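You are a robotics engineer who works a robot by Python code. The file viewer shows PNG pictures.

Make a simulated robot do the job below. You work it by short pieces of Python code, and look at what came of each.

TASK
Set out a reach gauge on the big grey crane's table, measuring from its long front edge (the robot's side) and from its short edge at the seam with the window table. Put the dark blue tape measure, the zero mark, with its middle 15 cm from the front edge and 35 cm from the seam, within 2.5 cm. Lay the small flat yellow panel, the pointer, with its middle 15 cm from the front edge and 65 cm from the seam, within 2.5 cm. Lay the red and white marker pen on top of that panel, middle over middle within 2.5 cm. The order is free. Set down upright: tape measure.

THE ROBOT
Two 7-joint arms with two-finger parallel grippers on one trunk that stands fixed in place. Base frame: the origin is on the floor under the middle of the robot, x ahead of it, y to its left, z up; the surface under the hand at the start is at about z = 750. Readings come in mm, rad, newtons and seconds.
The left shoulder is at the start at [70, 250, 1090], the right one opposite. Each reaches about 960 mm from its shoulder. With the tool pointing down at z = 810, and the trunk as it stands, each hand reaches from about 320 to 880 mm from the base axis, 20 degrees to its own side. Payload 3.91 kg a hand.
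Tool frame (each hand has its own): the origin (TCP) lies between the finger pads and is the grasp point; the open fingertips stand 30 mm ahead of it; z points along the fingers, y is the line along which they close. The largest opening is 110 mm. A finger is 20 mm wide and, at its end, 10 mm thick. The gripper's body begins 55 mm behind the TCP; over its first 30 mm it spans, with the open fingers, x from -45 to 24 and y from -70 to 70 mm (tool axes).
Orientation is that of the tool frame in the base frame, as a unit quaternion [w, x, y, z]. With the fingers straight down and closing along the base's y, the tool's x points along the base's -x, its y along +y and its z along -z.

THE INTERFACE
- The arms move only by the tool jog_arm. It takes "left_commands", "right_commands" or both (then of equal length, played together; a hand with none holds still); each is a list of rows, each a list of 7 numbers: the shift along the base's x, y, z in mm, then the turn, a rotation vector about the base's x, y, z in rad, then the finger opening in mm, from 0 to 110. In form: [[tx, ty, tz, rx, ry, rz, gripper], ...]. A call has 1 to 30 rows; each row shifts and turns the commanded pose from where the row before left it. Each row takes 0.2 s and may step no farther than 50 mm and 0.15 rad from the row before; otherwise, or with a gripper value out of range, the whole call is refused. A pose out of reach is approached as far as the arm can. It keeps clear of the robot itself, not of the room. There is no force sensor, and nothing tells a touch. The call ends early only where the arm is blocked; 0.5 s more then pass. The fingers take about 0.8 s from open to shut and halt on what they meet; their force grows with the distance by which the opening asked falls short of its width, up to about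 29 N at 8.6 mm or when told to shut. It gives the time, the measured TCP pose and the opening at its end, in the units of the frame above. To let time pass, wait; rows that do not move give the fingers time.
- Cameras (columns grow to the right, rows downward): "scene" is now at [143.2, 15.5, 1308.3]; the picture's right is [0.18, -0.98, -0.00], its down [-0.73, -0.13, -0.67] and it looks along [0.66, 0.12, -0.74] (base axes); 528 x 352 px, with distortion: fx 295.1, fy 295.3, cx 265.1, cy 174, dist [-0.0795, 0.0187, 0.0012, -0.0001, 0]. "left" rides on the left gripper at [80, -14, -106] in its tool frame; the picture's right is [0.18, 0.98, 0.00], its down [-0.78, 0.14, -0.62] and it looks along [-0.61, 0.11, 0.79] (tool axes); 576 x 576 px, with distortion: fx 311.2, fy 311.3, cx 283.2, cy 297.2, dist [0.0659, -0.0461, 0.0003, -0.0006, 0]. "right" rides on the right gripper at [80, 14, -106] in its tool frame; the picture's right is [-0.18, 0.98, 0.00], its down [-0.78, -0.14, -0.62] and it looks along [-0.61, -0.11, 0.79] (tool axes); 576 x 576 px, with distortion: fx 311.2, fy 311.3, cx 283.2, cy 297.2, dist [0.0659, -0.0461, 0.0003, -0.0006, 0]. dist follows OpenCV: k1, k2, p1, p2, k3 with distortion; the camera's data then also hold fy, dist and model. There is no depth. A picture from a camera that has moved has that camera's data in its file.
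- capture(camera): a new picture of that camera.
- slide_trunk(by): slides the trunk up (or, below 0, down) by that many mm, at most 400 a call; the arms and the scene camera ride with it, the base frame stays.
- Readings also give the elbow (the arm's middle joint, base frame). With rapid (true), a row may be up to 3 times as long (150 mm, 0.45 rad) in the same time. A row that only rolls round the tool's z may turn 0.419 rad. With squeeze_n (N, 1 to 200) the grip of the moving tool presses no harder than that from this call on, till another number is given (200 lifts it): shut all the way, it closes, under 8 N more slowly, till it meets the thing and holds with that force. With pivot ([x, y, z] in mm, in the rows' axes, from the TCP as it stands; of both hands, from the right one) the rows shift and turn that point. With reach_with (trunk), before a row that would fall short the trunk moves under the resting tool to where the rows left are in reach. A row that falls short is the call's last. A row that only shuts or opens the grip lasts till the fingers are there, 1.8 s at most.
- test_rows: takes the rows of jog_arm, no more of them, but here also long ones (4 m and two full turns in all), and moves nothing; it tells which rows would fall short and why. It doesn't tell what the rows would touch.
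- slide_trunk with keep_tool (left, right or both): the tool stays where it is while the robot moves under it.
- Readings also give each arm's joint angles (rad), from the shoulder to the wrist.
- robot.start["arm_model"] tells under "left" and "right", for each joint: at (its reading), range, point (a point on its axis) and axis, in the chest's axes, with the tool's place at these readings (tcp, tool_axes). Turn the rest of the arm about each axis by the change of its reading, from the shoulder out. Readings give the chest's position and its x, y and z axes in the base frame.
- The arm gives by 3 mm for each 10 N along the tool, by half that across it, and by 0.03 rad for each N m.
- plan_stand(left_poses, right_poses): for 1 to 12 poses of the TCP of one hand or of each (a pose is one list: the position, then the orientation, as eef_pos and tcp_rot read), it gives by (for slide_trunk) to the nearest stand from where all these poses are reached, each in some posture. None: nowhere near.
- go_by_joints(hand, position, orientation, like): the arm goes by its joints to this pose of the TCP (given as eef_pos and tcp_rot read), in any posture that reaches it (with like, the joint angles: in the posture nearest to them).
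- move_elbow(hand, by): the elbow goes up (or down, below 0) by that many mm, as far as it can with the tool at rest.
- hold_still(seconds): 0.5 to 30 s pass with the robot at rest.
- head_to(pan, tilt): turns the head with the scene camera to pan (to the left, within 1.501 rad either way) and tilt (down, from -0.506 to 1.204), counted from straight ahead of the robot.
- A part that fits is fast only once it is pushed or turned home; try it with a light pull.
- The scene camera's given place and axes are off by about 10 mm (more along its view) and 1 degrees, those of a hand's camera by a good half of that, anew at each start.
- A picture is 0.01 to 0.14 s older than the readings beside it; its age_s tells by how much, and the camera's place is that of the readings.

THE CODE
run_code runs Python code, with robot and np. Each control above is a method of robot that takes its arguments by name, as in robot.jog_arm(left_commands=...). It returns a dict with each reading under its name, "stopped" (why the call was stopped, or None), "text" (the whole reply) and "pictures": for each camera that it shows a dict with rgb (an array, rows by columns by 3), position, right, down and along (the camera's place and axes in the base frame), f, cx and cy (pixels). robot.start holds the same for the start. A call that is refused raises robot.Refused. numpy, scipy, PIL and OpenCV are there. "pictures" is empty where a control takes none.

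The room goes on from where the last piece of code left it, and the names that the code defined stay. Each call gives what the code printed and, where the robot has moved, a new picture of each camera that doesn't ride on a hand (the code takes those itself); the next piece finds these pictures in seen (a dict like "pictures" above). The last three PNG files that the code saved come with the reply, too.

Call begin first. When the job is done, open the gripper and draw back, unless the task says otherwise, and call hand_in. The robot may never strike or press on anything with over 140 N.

Request:
begin()

```text
The code runs in /workdir/runs/start0.
clock: 0.0
left_eef_pos: [560.3, 206.6, 1041.3]
left_tcp_rot: [-0.001, 0.001, 1.0, -0.001]
left_width: 109.9
left_joint angles: [1.613, 0.744, -1.241, 1.81, -1.454, 1.909, -2.051]
left_elbow: [378.9, 506.3, 1109.8]
right_eef_pos: [612.2, -326.0, 1052.7]
right_tcp_rot: [-0.001, 0.001, 1.0, 0.0]
right_width: 110.3
right_joint angles: [1.618, 0.869, -1.229, 1.604, -1.527, 1.944, -2.393]
right_elbow: [339.1, -546.8, 1111.0]
trunk travel left (down, up): [-525.0, 415.0]
chest position: [3.8, 0.0, 1088.2]
chest axes: [[1.0, -0.0002, -0.0041], [0.0002, 1.0, 0.0003], [0.0041, -0.0003, 1.0]]
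head pan, tilt: [0.18, 0.833]
at 0 s; pictures: scene
```

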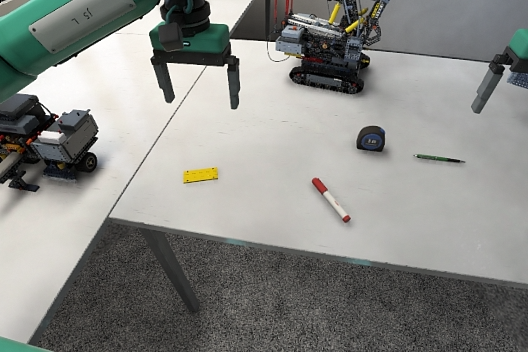

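```python
import cv2, json
from PIL import Image
print(robot.start.keys())
print(robot.start['text'])
print(robot.start['arm_model'])
def save(p,name,s=1):
    im=Image.fromarray(p['rgb'])
    if s!=1: im=im.resize((im.width*s,im.height*s),Image.BICUBIC)
    im.save(name)
P={}
for c in ['scene','left','right']:
    r=robot.capture(camera=c)
    p=r['pictures'][c]; P[c]=p
    print(c,{k:v for k,v in p.items() if k!='rgb'})
    save(p,c+'.png',3 if c=='scene' else 2)
```

```text
dict_keys(['stopped', 'text', 'clock', 'left_eef_pos', 'left_tcp_rot', 'left_width', 'left_joint angles', 'left_elbow', 'right_eef_pos', 'right_tcp_rot', 'right_width', 'right_joint angles', 'right_elbow', 'trunk travel left (down, up)', 'chest position', 'chest axes', 'head pan, tilt', 'pictures', 'arm_model'])
clock: 0.0
left_eef_pos: [560.3, 206.6, 1041.3]
left_tcp_rot: [-0.001, 0.001, 1.0, -0.001]
left_width: 109.9
left_joint angles: [1.613, 0.744, -1.241, 1.81, -1.454, 1.909, -2.051]
left_elbow: [378.9, 506.3, 1109.8]
right_eef_pos: [612.2, -326.0, 1052.7]
right_tcp_rot: [-0.001, 0.001, 1.0, 0.0]
right_width: 110.3
right_joint angles: [1.618, 0.869, -1.229, 1.604, -1.527, 1.944, -2.393]
right_elbow: [339.1, -546.8, 1111.0]
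trunk travel left (down, up): [-525.0, 415.0]
chest position: [3.8, 0.0, 1088.2]
chest axes: [[1.0, -0.0002, -0.0041], [0.0002, 1.0, 0.0003], [0.0041, -0.0003, 1.0]]
head pan, tilt: [0.18, 0.833]
{'left': {'at': [1.61216, 0.74438, -1.24075, 1.80991, -1.45403, 1.90904, -2.05129], 'range': [[-1.15192, 2.96706], [-0.40143, 2.56563], [-2.56563, 2.56563], [0.03491, 2.51327], [-2.86234, 2.86234], [-2.00713, 2.00713], [-3.00197, 3.00197]], 'point': [[65.5, 174.7, 0.6], [65.5, 250.3, 0.5], [153.7, 331.6, 4.5], [371.9, 507.4, 20.9], [440.5, 418.3, 62.9], [549.6, 207.8, 147.2], [550.0, 207.8, 92.2]], 'axis': [[0.0, -1.0, 0.0003], [-0.0455, 0.0003, 0.999], [-0.7347, -0.6775, -0.0333], [0.2624, -0.2386, -0.935], [-0.4337, 0.8364, -0.3352], [0.8867, 0.4623, 0.0062], [-0.0072, 0.0003, 1.0]], 'slides': [False, False, False, False, False, False, False], 'tcp': [551.0, 207.8, -42.8], 'tool_axes': [[-1.0, -0.0001, -0.0072], [-0.0001, 1.0, -0.0003], [0.0072, -0.0003, -1.0]]}, 'right': {'at': [1.6174, 0.87005, -1.22941, 1.60448, -1.52751, 1.94395, -2.39285], 'range': [[-1.15192, 2.96706], [-0.40143, 2.56563], [-2.56563, 2.56563], [0.03491, 2.51327], [-2.86234, 2.86234], [-2.00713, 2.00713], [-3.00197, 3.00197]], 'point': [[65.5, -174.1, 0.7], [65.5, -249.7, 0.7], [142.8, -341.4, 4.6], [337.2, -543.2, 21.2], [431.1, -483.1, 65.9], [602.2, -323.9, 158.8], [602.6, -323.9, 103.8]], 'axis': [[0.0, -1.0, 0.0003], [0.0506, -0.0003, -0.9987], [0.644, -0.7643, 0.0329], [-0.3032, -0.2156, 0.9282], [0.6803, 0.6331, 0.3693], [-0.6798, 0.7334, -0.0051], [0.0072, -0.0003, -1.0]], 'slides': [False, False, False, False, False, False, False], 'tcp': [603.6, -323.9, -31.2], 'tool_axes': [[-1.0, 0.0013, -0.0072], [0.0013, 1.0, -0.0002], [0.0072, -0.0003, -1.0]]}}
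scene {'position': array([ 143.2,   15.5, 1308.3]), 'right': array([ 0.1783, -0.984 , -0.001 ]), 'down': array([-0.7301, -0.1316, -0.6706]), 'along': array([ 0.6597,  0.1203, -0.7418]), 'f': 295.1, 'cx': 265.1, 'cy': 174.0, 'fy': 295.3, 'dist': array([-0.0795,  0.0187,  0.0012, -0.0001,  0.    ]), 'model': 'radial', 'age_s': 0.037}
left {'position': array([ 480.3,  192.5, 1147.8]), 'right': array([-1.777e-01,  9.841e-01, -7.000e-04]), 'down': array([0.7755, 0.1405, 0.6155]), 'along': array([ 0.6058,  0.1089, -0.7881]), 'f': 311.2, 'cx': 283.2, 'cy': 297.2, 'fy': 311.3, 'dist': array([ 0.0659, -0.0461,  0.0003, -0.0006,  0.    ]), 'model': 'radial', 'age_s': 0.033}
right {'position': array([ 531.7, -309.9, 1160.2]), 'right': array([1.803e-01, 9.836e-01, 8.000e-04]), 'down': array([ 0.7762, -0.1427,  0.6142]), 'along': array([ 0.6042, -0.1102, -0.7892]), 'f': 311.2, 'cx': 283.2, 'cy': 297.2, 'fy': 311.3, 'dist': array([ 0.0659, -0.0461,  0.0003, -0.0006,  0.    ]), 'model': 'radial', 'age_s': 0.039}
at 0 s; pictures: scene.png, left.png, right.png
```

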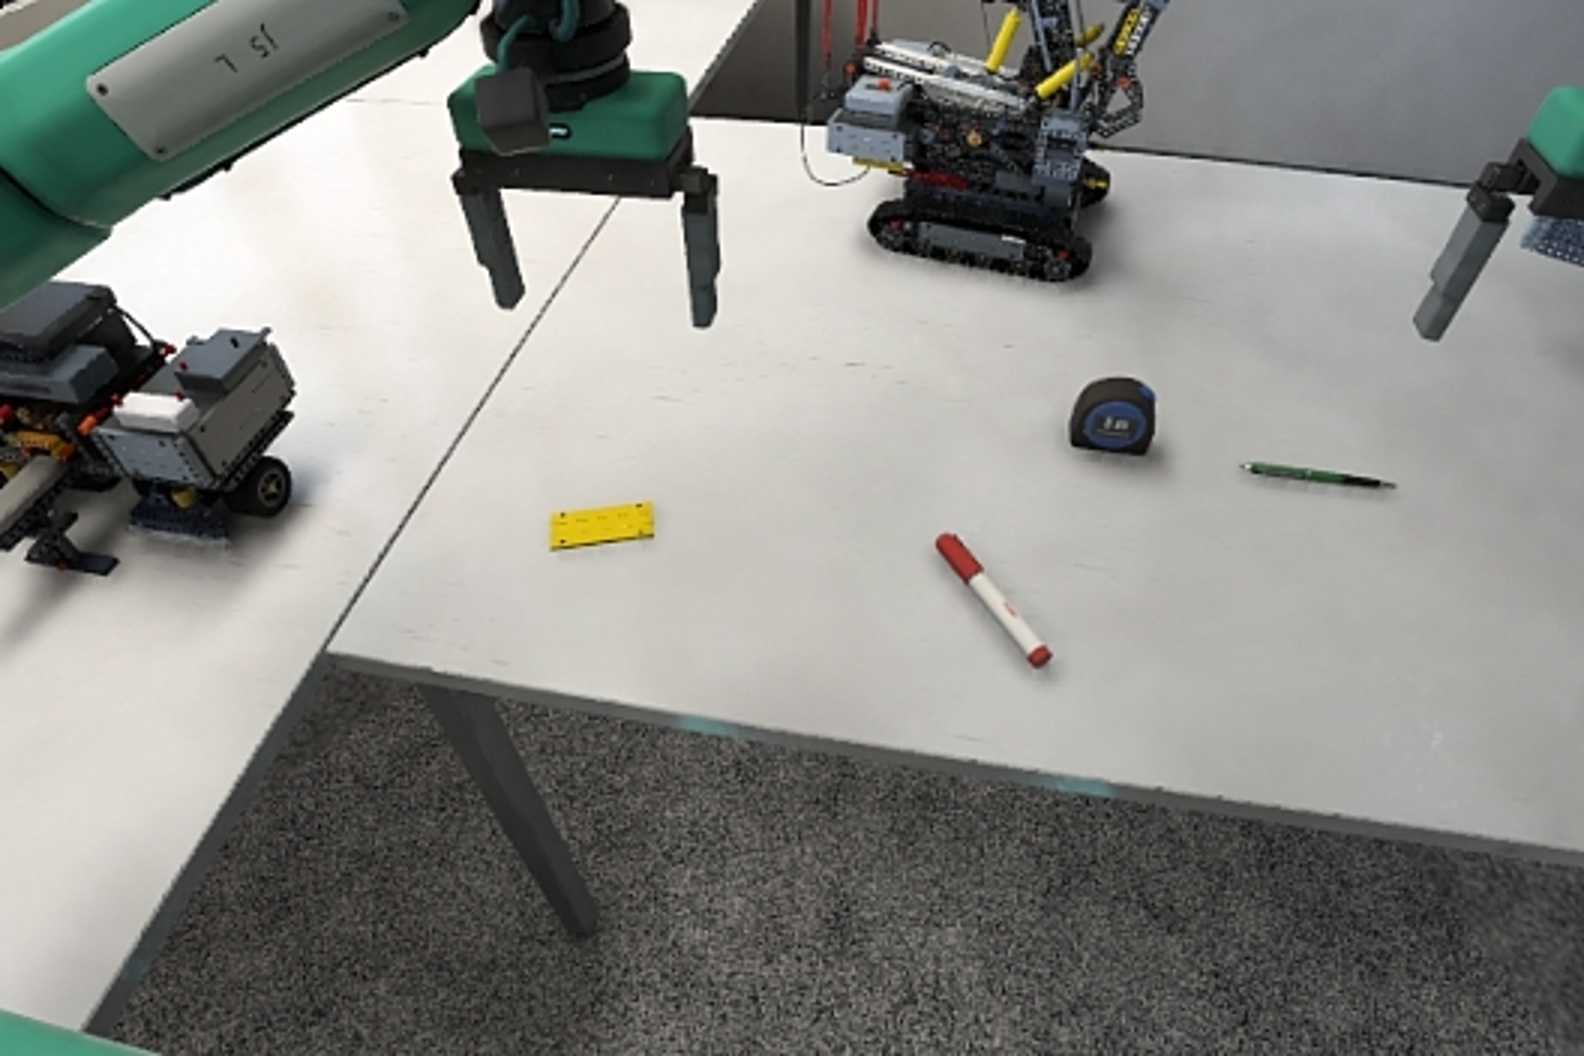

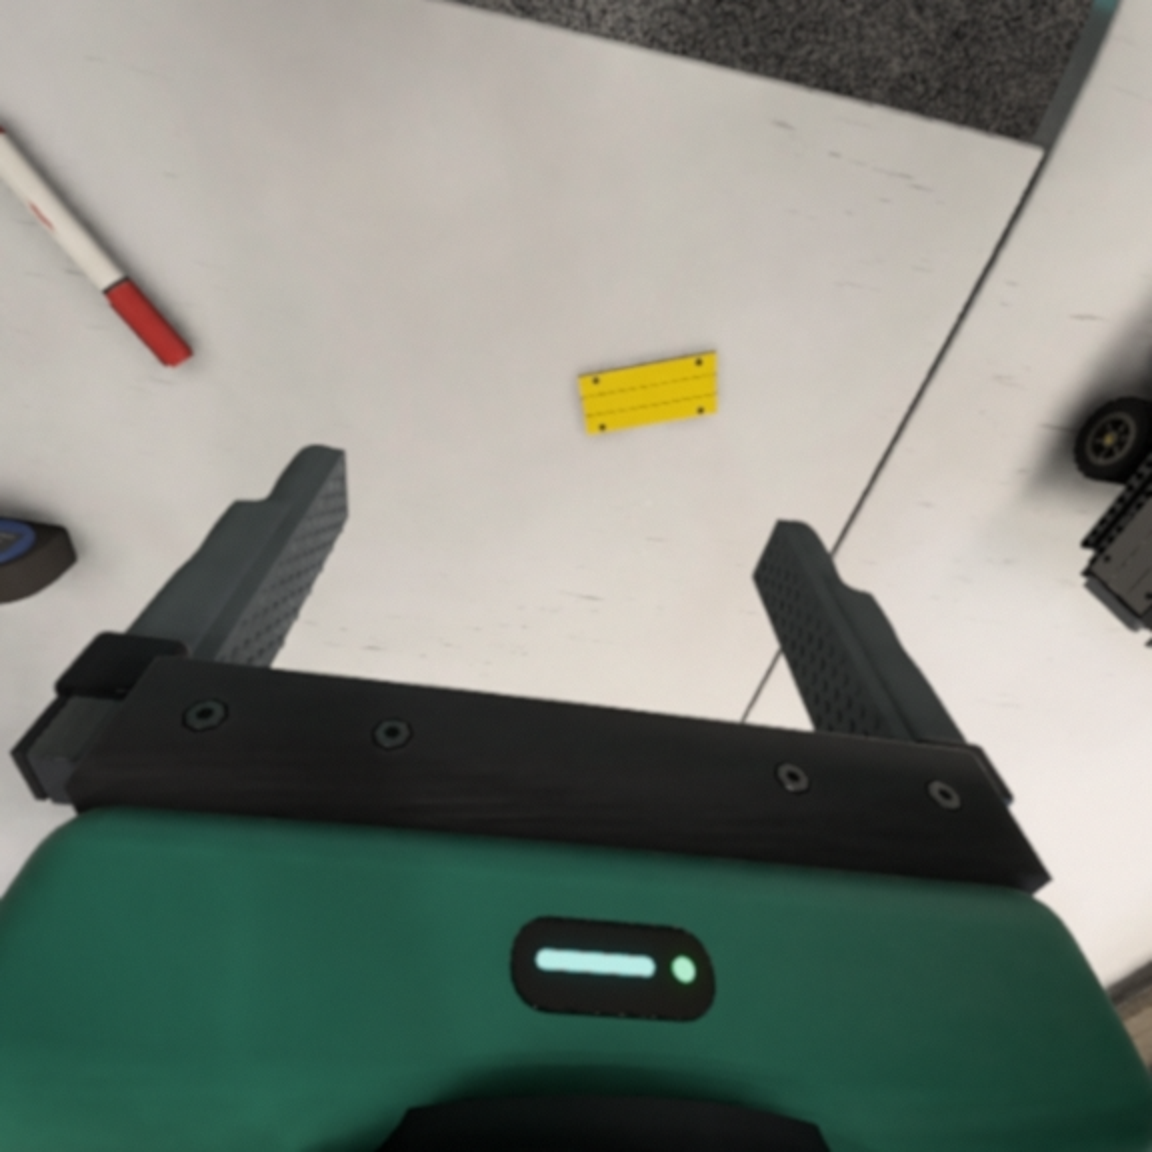

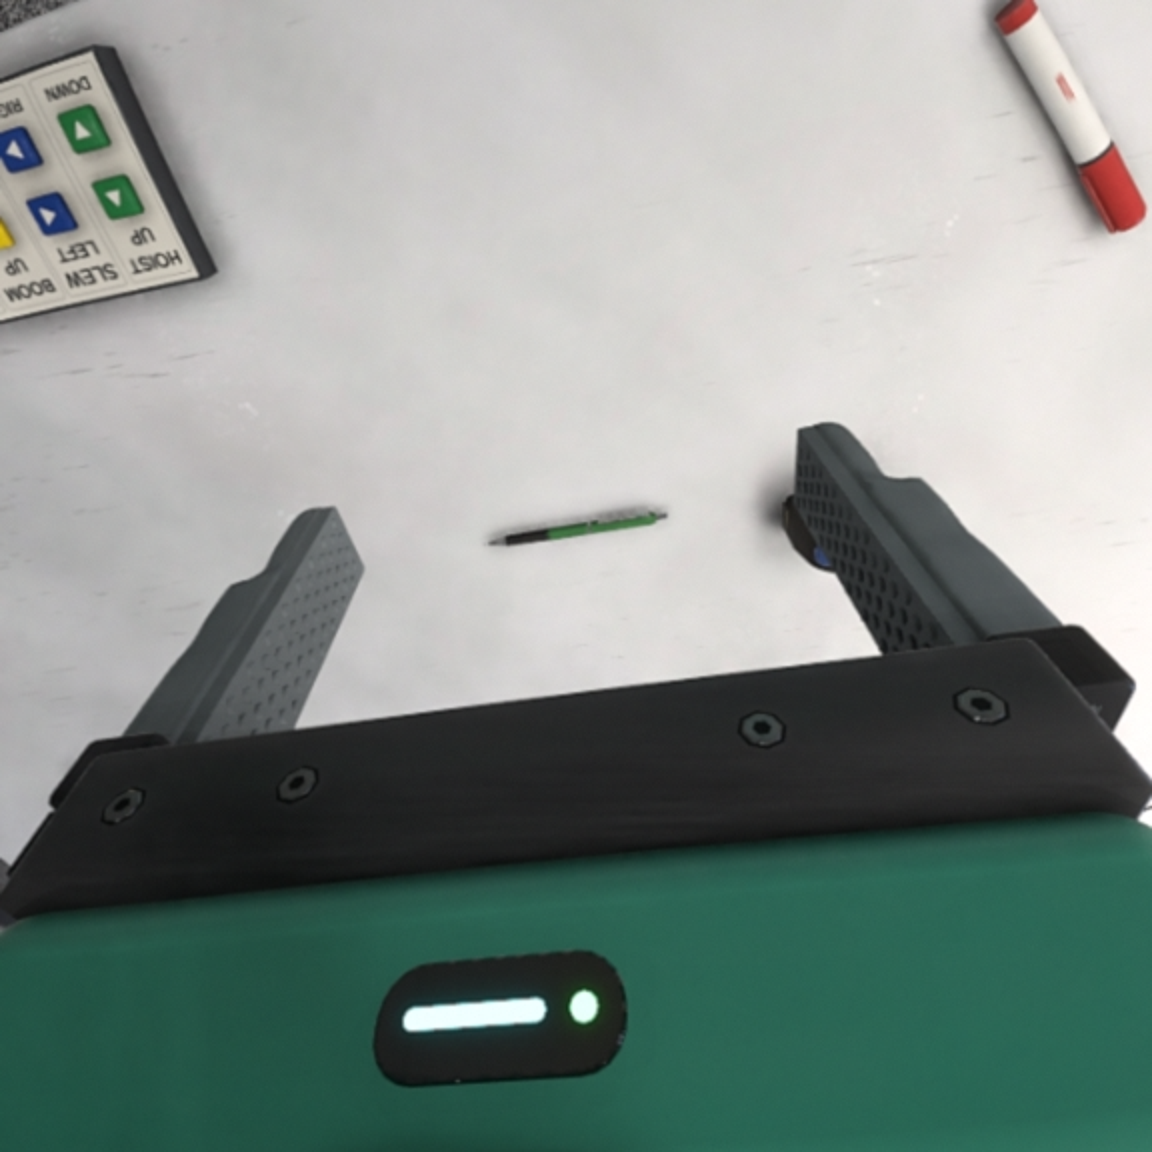

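```python
from scipy.spatial.transform import Rotation as Rot
np.set_printoptions(precision=2,suppress=True)
def Kd(p):
    return np.array([[p['f'],0,p['cx']],[0,p.get('fy',p['f']),p['cy']],[0,0,1.]]), np.array(p['dist'],float)
def Rc(p):
    M=np.array([p['right'],p['down'],p['along']],float).T
    u,s,vt=np.linalg.svd(M); return u@vt
def ray(p,uv):
    K,d=Kd(p)
    n=cv2.undistortPointsIter(np.array([[uv]],float),K,d,None,None,(cv2.TERM_CRITERIA_COUNT|cv2.TERM_CRITERIA_EPS,50,1e-9))[0,0]
    v=Rc(p)@np.array([n[0],n[1],1]); return v/np.linalg.norm(v)
def onz(p,uv,z=750):
    v=ray(p,uv); o=np.array(p['position'],float); return o+v*(z-o[2])/v[2]
def proj(p,X):
    K,d=Kd(p); X=np.atleast_2d(np.array(X,float))
    c=(X-np.array(p['position']))@Rc(p)
    return cv2.projectPoints(c,np.zeros(3),np.zeros(3),K,d)[0][:,0]
def us(uv,s): return ((uv[0]+.5)/s-.5,(uv[1]+.5)/s-.5)
def tri(obs):
    A=np.zeros((3,3));b=np.zeros(3)
    for p,uv in obs:
        v=ray(p,uv);M=np.eye(3)-np.outer(v,v);A+=M;b+=M@np.array(p['position'])
    X=np.linalg.solve(A,b)
    return X,[float(np.linalg.norm(np.cross(X-p['position'],ray(p,uv)))) for p,uv in obs]
S=P['scene'];L=P['left'];R=P['right']
for n,uv in dict(corner=(328,651),edge1=(700,712),edge2=(1100,783),edge3=(1580,850),seam1=(450,452),seam2=(617,200),pa=(552,514),pb=(652,502),pc=(654,537),pd=(551,549),m1=(943,538),m2=(1043,660),t1=(1072,446),t2=(1147,455),g1=(1242,467),g2=(1395,486)).items():
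    print('S',n,onz(S,us(uv,3)))
for n,uv in dict(corner=(1044,149),edge1=(740,70),edge2=(440,2),seam1=(940,358),seam2=(745,718),pa=(579,376),pb=(716,351),pc=(718,412),pd=(588,434),m1=(180,358)).items():
    print('L',n,onz(L,us(uv,2)))
for n,uv in dict(m1=(1128,225),m2=(1012,5),g1=(667,515),g2=(488,544),rem1=(215,272),rem2=(112,47),edge=(0,35),edge2=(80,0)).items():
    print('R',n,onz(R,us(uv,2)))
print(tri([(S,us((328,651),3)),(L,us((1044,149),2))]))
```

```text
S corner [445.92 436.43 750.  ]
S edge1 [448.37 141.36 750.  ]
S edge2 [ 442.21 -139.61  750.  ]
S edge3 [ 443.9  -461.86  750.  ]
S seam1 [670.3  438.82 750.  ]
S seam2 [1154.07  435.55  750.  ]
S pa [612.67 315.55 750.  ]
S pb [641.68 234.11 750.  ]
S pc [602.93 220.85 750.  ]
S pd [574.8  302.03 750.  ]
S m1 [644.88 -18.1  750.  ]
S m2 [ 536.33 -100.92  750.  ]
S t1 [ 780.38 -129.31  750.  ]
S t2 [ 781.01 -198.45  750.  ]
S g1 [ 781.24 -285.52  750.  ]
S g2 [ 782.6  -425.65  750.  ]
L corner [455.91 437.38 750.  ]
L edge1 [455.1  272.64 750.  ]
L edge2 [456.35 128.82 750.  ]
L seam1 [563.12 440.58 750.  ]
L seam2 [901.97 440.52 750.  ]
L pa [611.82 223.79 750.  ]
L pb [582.26 303.96 750.  ]
L pc [618.81 317.88 750.  ]
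L pd [648.47 237.03 750.  ]
L m1 [646.56 -19.39 750.  ]
R m1 [642.26  -6.8  750.  ]
R m2 [530.92 -91.59 750.  ]
R g1 [ 784.03 -278.72  750.  ]
R g2 [ 784.85 -418.87  750.  ]
R rem1 [ 573.02 -526.4   750.  ]
R rem2 [ 468.7 -525.7  750. ]
R edge [ 447.75 -580.46  750.  ]
R edge2 [ 446.8  -531.81  750.  ]
(array([454.78, 448.14, 733.57]), [0.5583511060264293, 0.5583511060263141])
at 0 s; pictures: none, as the robot has not moved
```

```python
ims=[]
SV={}
for nm,(pan,tilt) in dict(a=(0.8,0.4),b=(0.0,0.3),c=(-0.7,0.5),d=(-0.3,0.9)).items():
    r=robot.head_to(pan=pan,tilt=tilt)
    p=robot.capture(camera='scene')['pictures']['scene']; SV[nm]=p
    ims.append(p['rgb'])
im=np.vstack([np.hstack(ims[:2]),np.hstack(ims[2:])])
Image.fromarray(im).resize((im.shape[1]*3//2,im.shape[0]*3//2),Image.BICUBIC).save('look.png')
r=robot.head_to(pan=0,tilt=0.9)
print(r['text'])
```

```text
clock: 6.9
left_eef_pos: [560.6, 207.6, 1042.8]
left_tcp_rot: [-0.001, 0.001, 1.0, -0.001]
left_width: 109.9
left_joint angles: [1.613, 0.745, -1.241, 1.81, -1.454, 1.909, -2.053]
left_elbow: [376.1, 505.8, 1108.7]
right_eef_pos: [612.3, -323.5, 1053.6]
right_tcp_rot: [-0.001, 0.001, 1.0, 0.0]
right_width: 110.3
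right_joint angles: [1.618, 0.869, -1.229, 1.604, -1.527, 1.944, -2.393]
right_elbow: [342.7, -543.2, 1109.9]
trunk travel left (down, up): [-525.0, 415.0]
chest position: [3.8, 0.0, 1088.2]
chest axes: [[1.0, 0.0, -0.0041], [0.0, 1.0, 0.0003], [0.0041, -0.0003, 1.0]]
head pan, tilt: [0.0, 0.901]
at 7 s; pictures: scene, look.png
```

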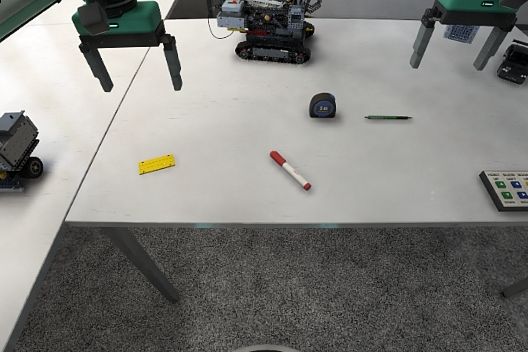

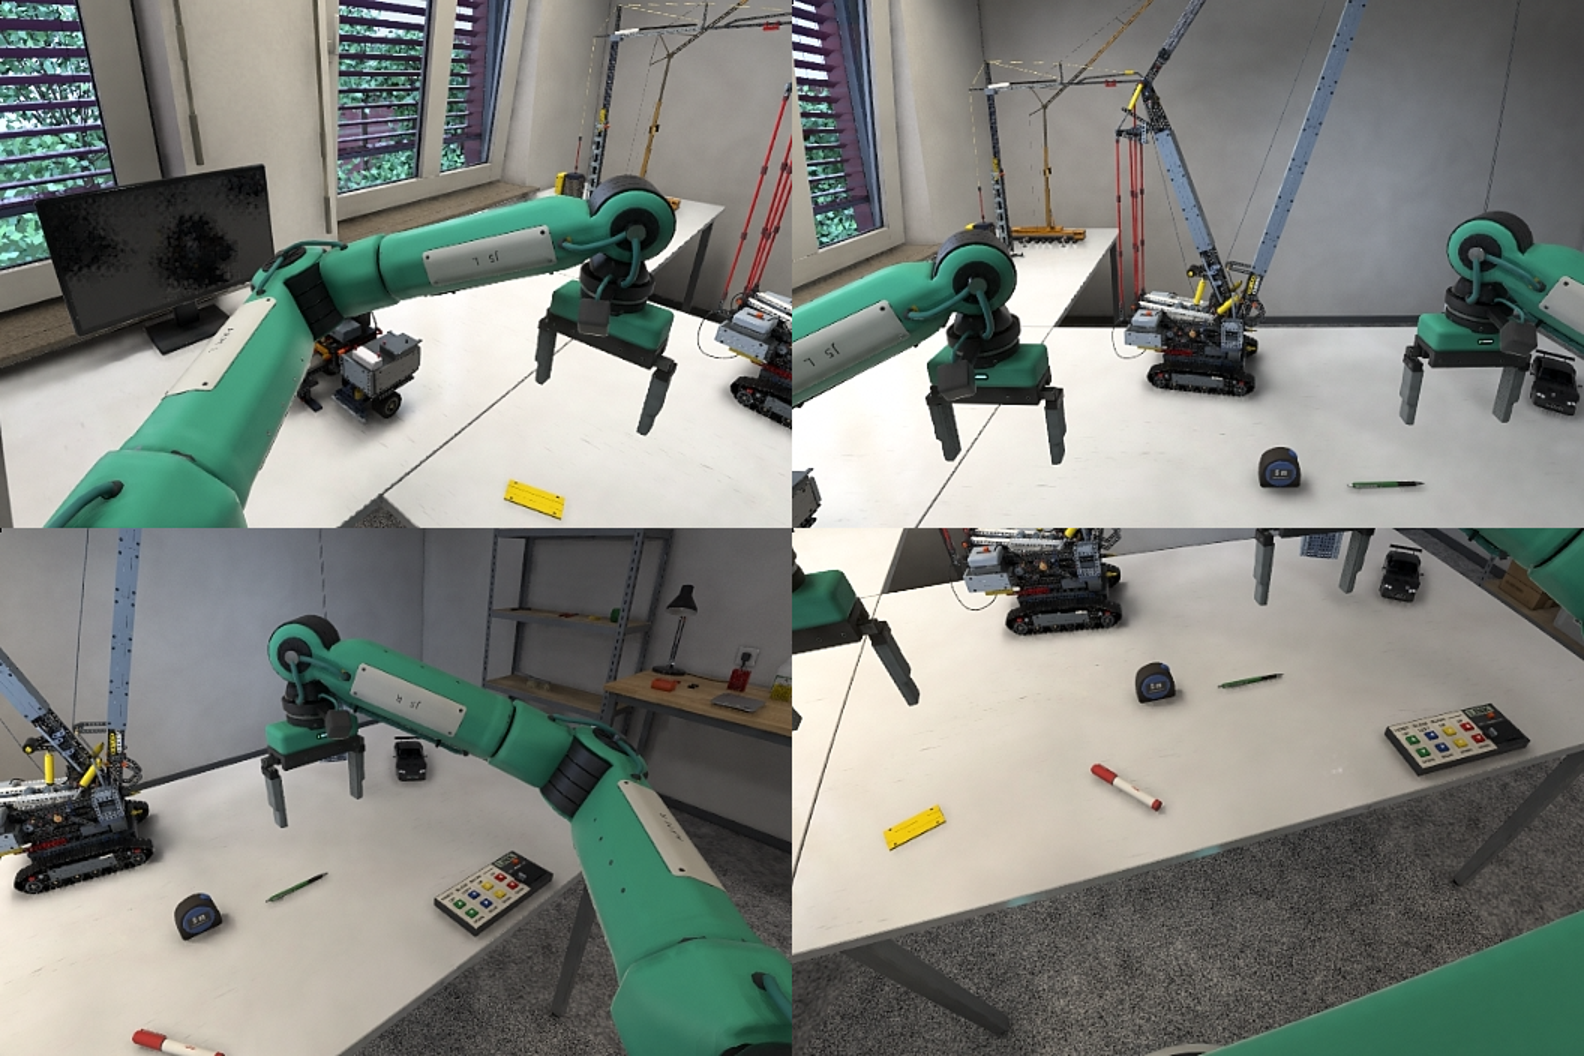

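```python
ST={'r':r}
G={'left':110,'right':110}
def upd(r):
    if 'left_eef_pos' in r: ST['r']=r
    return r
def pose(h):
    r=ST['r']; q=r[h+'_tcp_rot']
    return np.array(r[h+'_eef_pos'],float), Rot.from_quat([q[1],q[2],q[3],q[0]])
R0=Rot.from_quat([0,1,0,0])
def down(yaw_deg,tilt=0):
    # tilt: about tool y
    return Rot.from_euler('z',yaw_deg,degrees=True)*R0*Rot.from_euler('y',tilt,degrees=True)
def quat(Rr):
    q=Rr.as_quat(); return [q[3],q[0],q[1],q[2]]
def rows_to(h,pos,Rr=None,g=None,step=35,rstep=0.12,frm=None):
    p0,Q0=pose(h) if frm is None else frm
    d=np.array(pos,float)-p0
    rv=np.zeros(3) if Rr is None else (Rr*Q0.inv()).as_rotvec()
    n=int(max(1,np.ceil(np.linalg.norm(d)/step),np.ceil(np.linalg.norm(rv)/rstep)))
    g=G[h] if g is None else g
    return [list(map(float,np.r_[d/n,rv/n,g])) for i in range(n)]
def show(h):
    p,Q=pose(h); r=ST['r']
    e=(Q*R0.inv()).as_euler('zyx',degrees=True)
    print(h,'pos',p,'ypr',e,'w',r[h+'_width'],'j',r[h+'_joint angles'],'elb',r[h+'_elbow'],'stopped',r.get('stopped'))
def move(h,pos,Rr=None,g=None,step=35,rstep=0.12,quiet=False,**kw):
    rows=rows_to(h,pos,Rr,g,step,rstep)
    if g is not None: G[h]=g
    for i in range(0,len(rows),30):
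        r=upd(robot.jog_arm(**{h+'_commands':rows[i:i+30]},**kw))
        if r['stopped']: print('STOPPED',r['stopped']); break
    if not quiet: show(h)
    return r
def grip(h,g,**kw):
    G[h]=g
    r=upd(robot.jog_arm(**{h+'_commands':[[0,0,0,0,0,0,g]]},**kw)); show(h); return r
def cap(c,name=None,s=2):
    r=upd(robot.capture(camera=c)); p=r['pictures'][c]
    if c!='scene': p['tcp']=pose(c)
    if name: save(p,name,s)
    return p
def test(h,pos,Rr=None):
    rows=rows_to(h,pos,Rr,None,step=1000,rstep=3)
    print(robot.test_rows(**{h+'_commands':rows})['text'])
test('left',[580,300,900],down(0))
test('left',[612,270,780],down(20))
test('left',[600,-212,780],down(0))
test('left',[600,-212,780],down(-30))
test('right',[800,-165,790],down(0))
test('right',[600,88,790],down(0))
```

```text
every row is in reach
every row is in reach
every row is in reach
every row is in reach
every row is in reach
every row is in reach
at 7 s; pictures: scene
```

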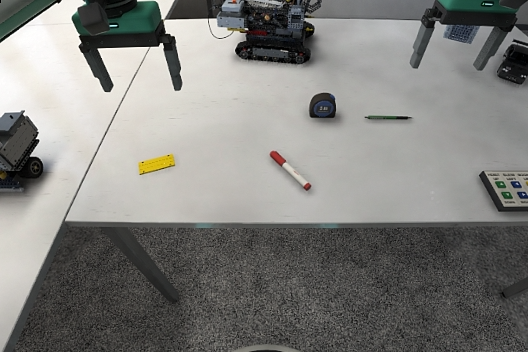

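```python
LV=[L]
L['tcp']=(np.array([560.3, 206.6, 1041.3]),Rot.from_quat([0.001,1.0,-0.001,-0.001]))
move('left',[520,330,930],down(0)); LV.append(cap('left','l1.png'))
move('left',[600,270,860],down(20)); LV.append(cap('left','l2.png'))
move('left',[540,240,920],down(50)); LV.append(cap('left','l3.png'))
```

```text
left pos [519.8 329.7 928.6] ypr [-0.11  0.11 -0.11] w 109.9 j [1.522, 1.11, -1.424, 1.99, -1.55, 1.674, -2.264] elb [266.2, 600.6, 1083.9] stopped None
left pos [598.1 270.2 861. ] ypr [20.15 -0.21  0.15] w 109.9 j [1.456, 0.867, -1.503, 1.751, -1.655, 1.562, -1.909] elb [344.7, 543.8, 1056.9] stopped None
left pos [540.1 240.2 922.6] ypr [50.16  0.35  0.21] w 109.9 j [1.522, 0.895, -1.436, 1.944, -1.564, 1.674, -1.216] elb [338.0, 549.1, 1076.3] stopped None
at 12 s; pictures: scene, l1.png, l2.png, l3.png
```

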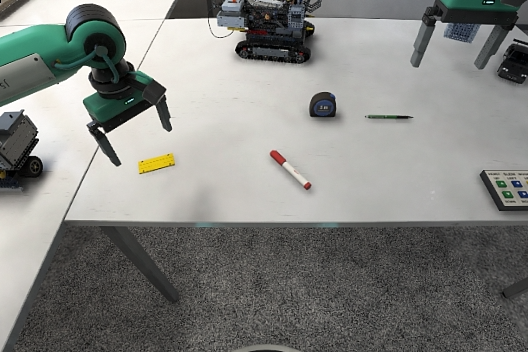

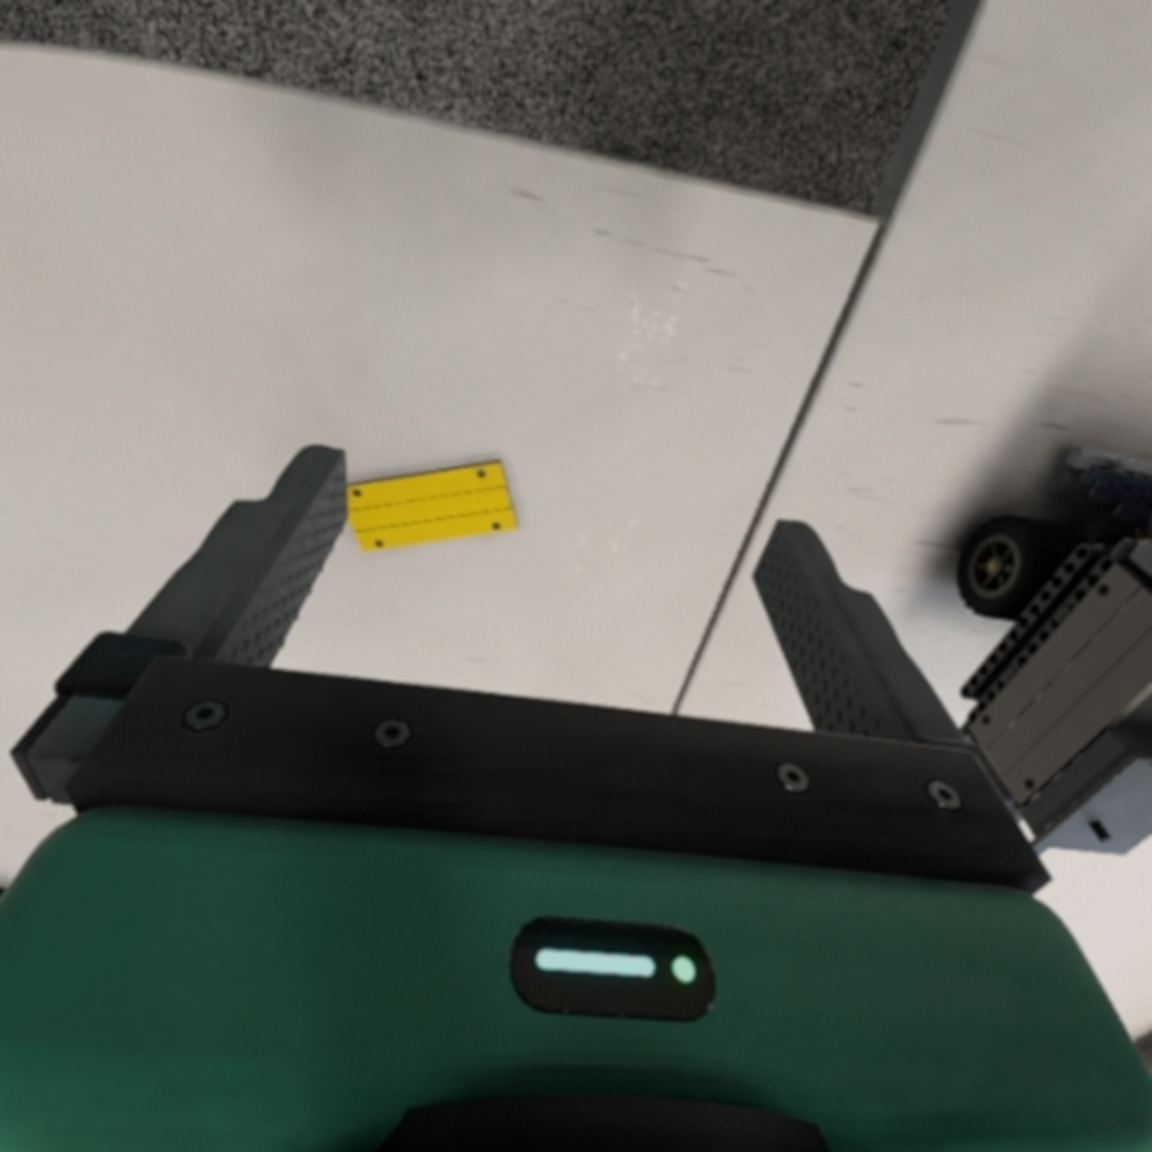

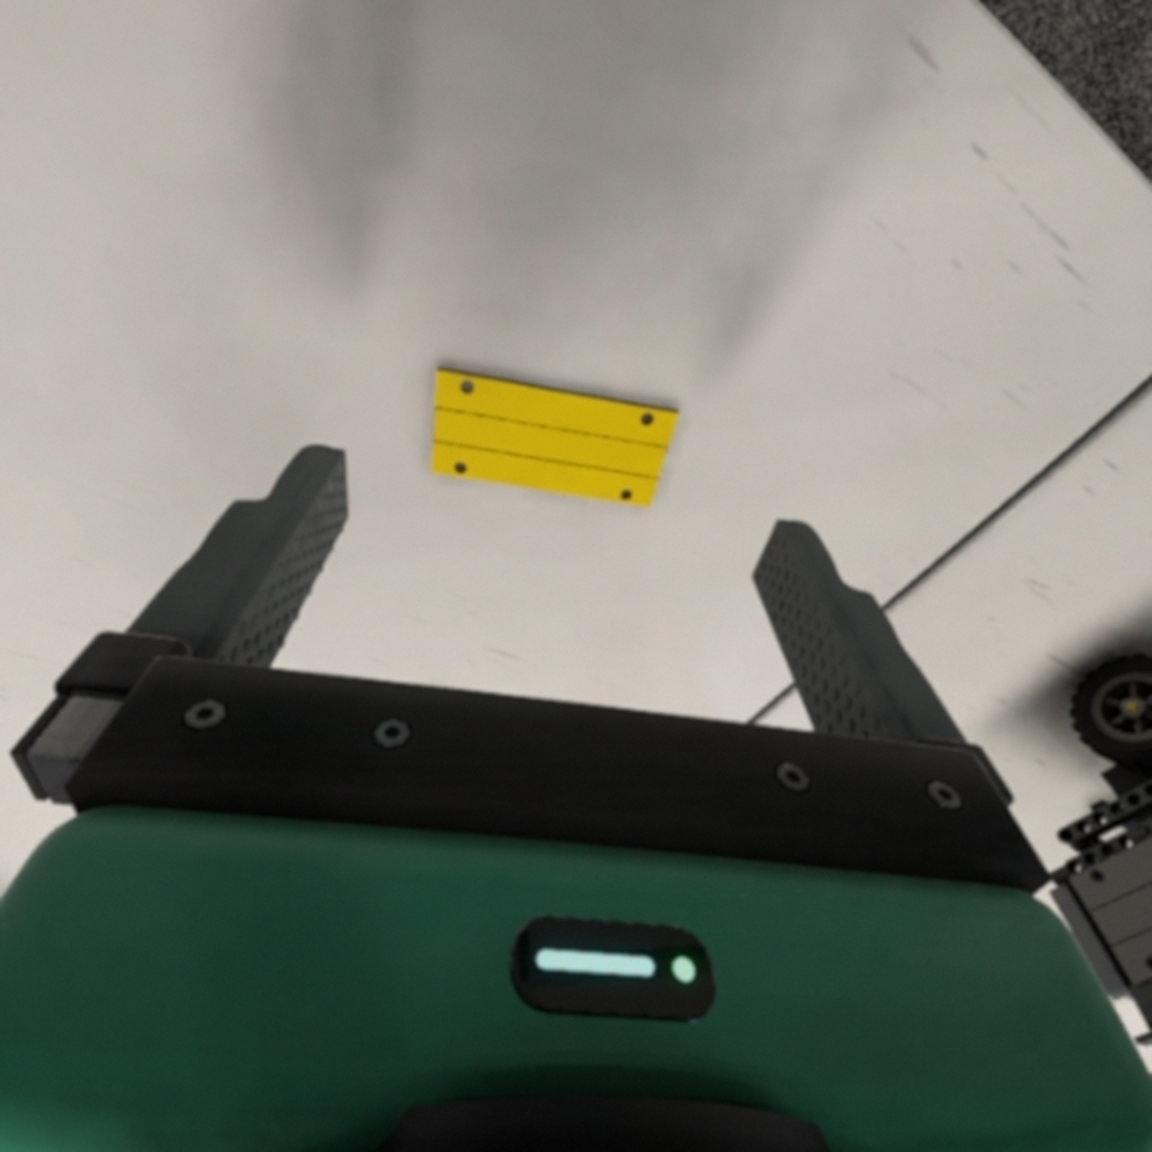

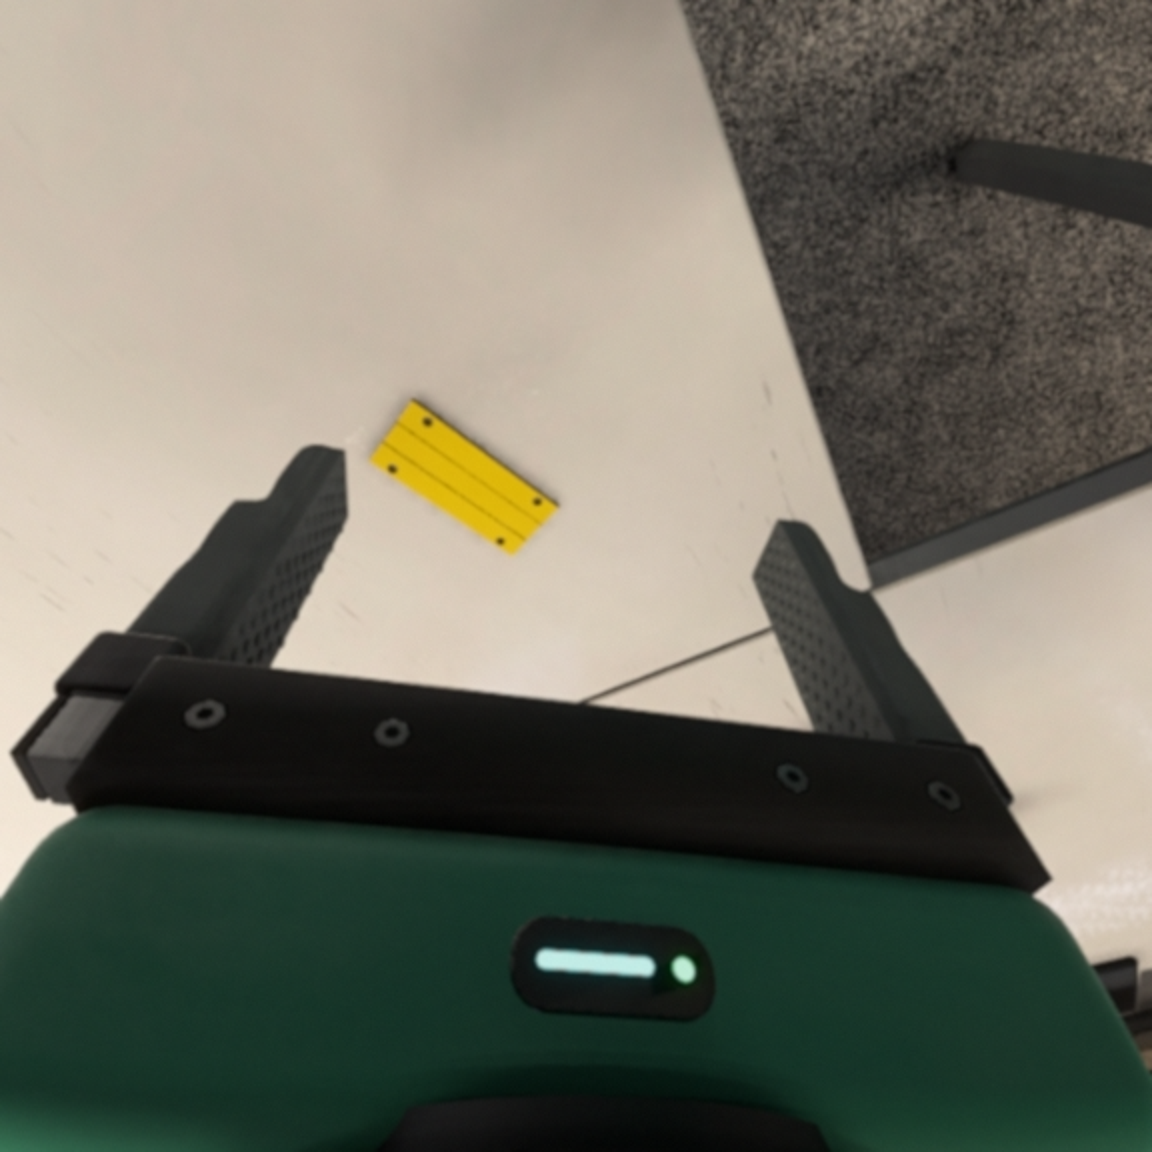

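```python
move('left',[600,250,900],down(110)); LV.append(cap('left','l1.png'))
move('left',[612,262,830],down(110)); LV.append(cap('left','l2.png'))
move('left',[610,260,900],down(165)); LV.append(cap('left','l3.png'))
```

```text
left pos [600.5 249.4 896.9] ypr [110.04  -0.07   0.09] w 109.9 j [1.503, 0.827, -1.473, 1.745, -1.614, 1.623, -0.305] elb [353.3, 531.2, 1072.0] stopped None
left pos [610.9 262.2 830.7] ypr [109.95  -0.07   0.09] w 109.9 j [1.407, 0.829, -1.51, 1.698, -1.695, 1.524, -0.356] elb [351.6, 531.4, 1039.9] stopped None
left pos [611.2 261.6 900.8] ypr [164.94  -0.02   0.11] w 109.9 j [1.473, 0.826, -1.422, 1.707, -1.634, 1.655, 0.609] elb [358.1, 535.1, 1065.0] stopped None
at 17 s; pictures: scene, l1.png, l2.png, l3.png
```

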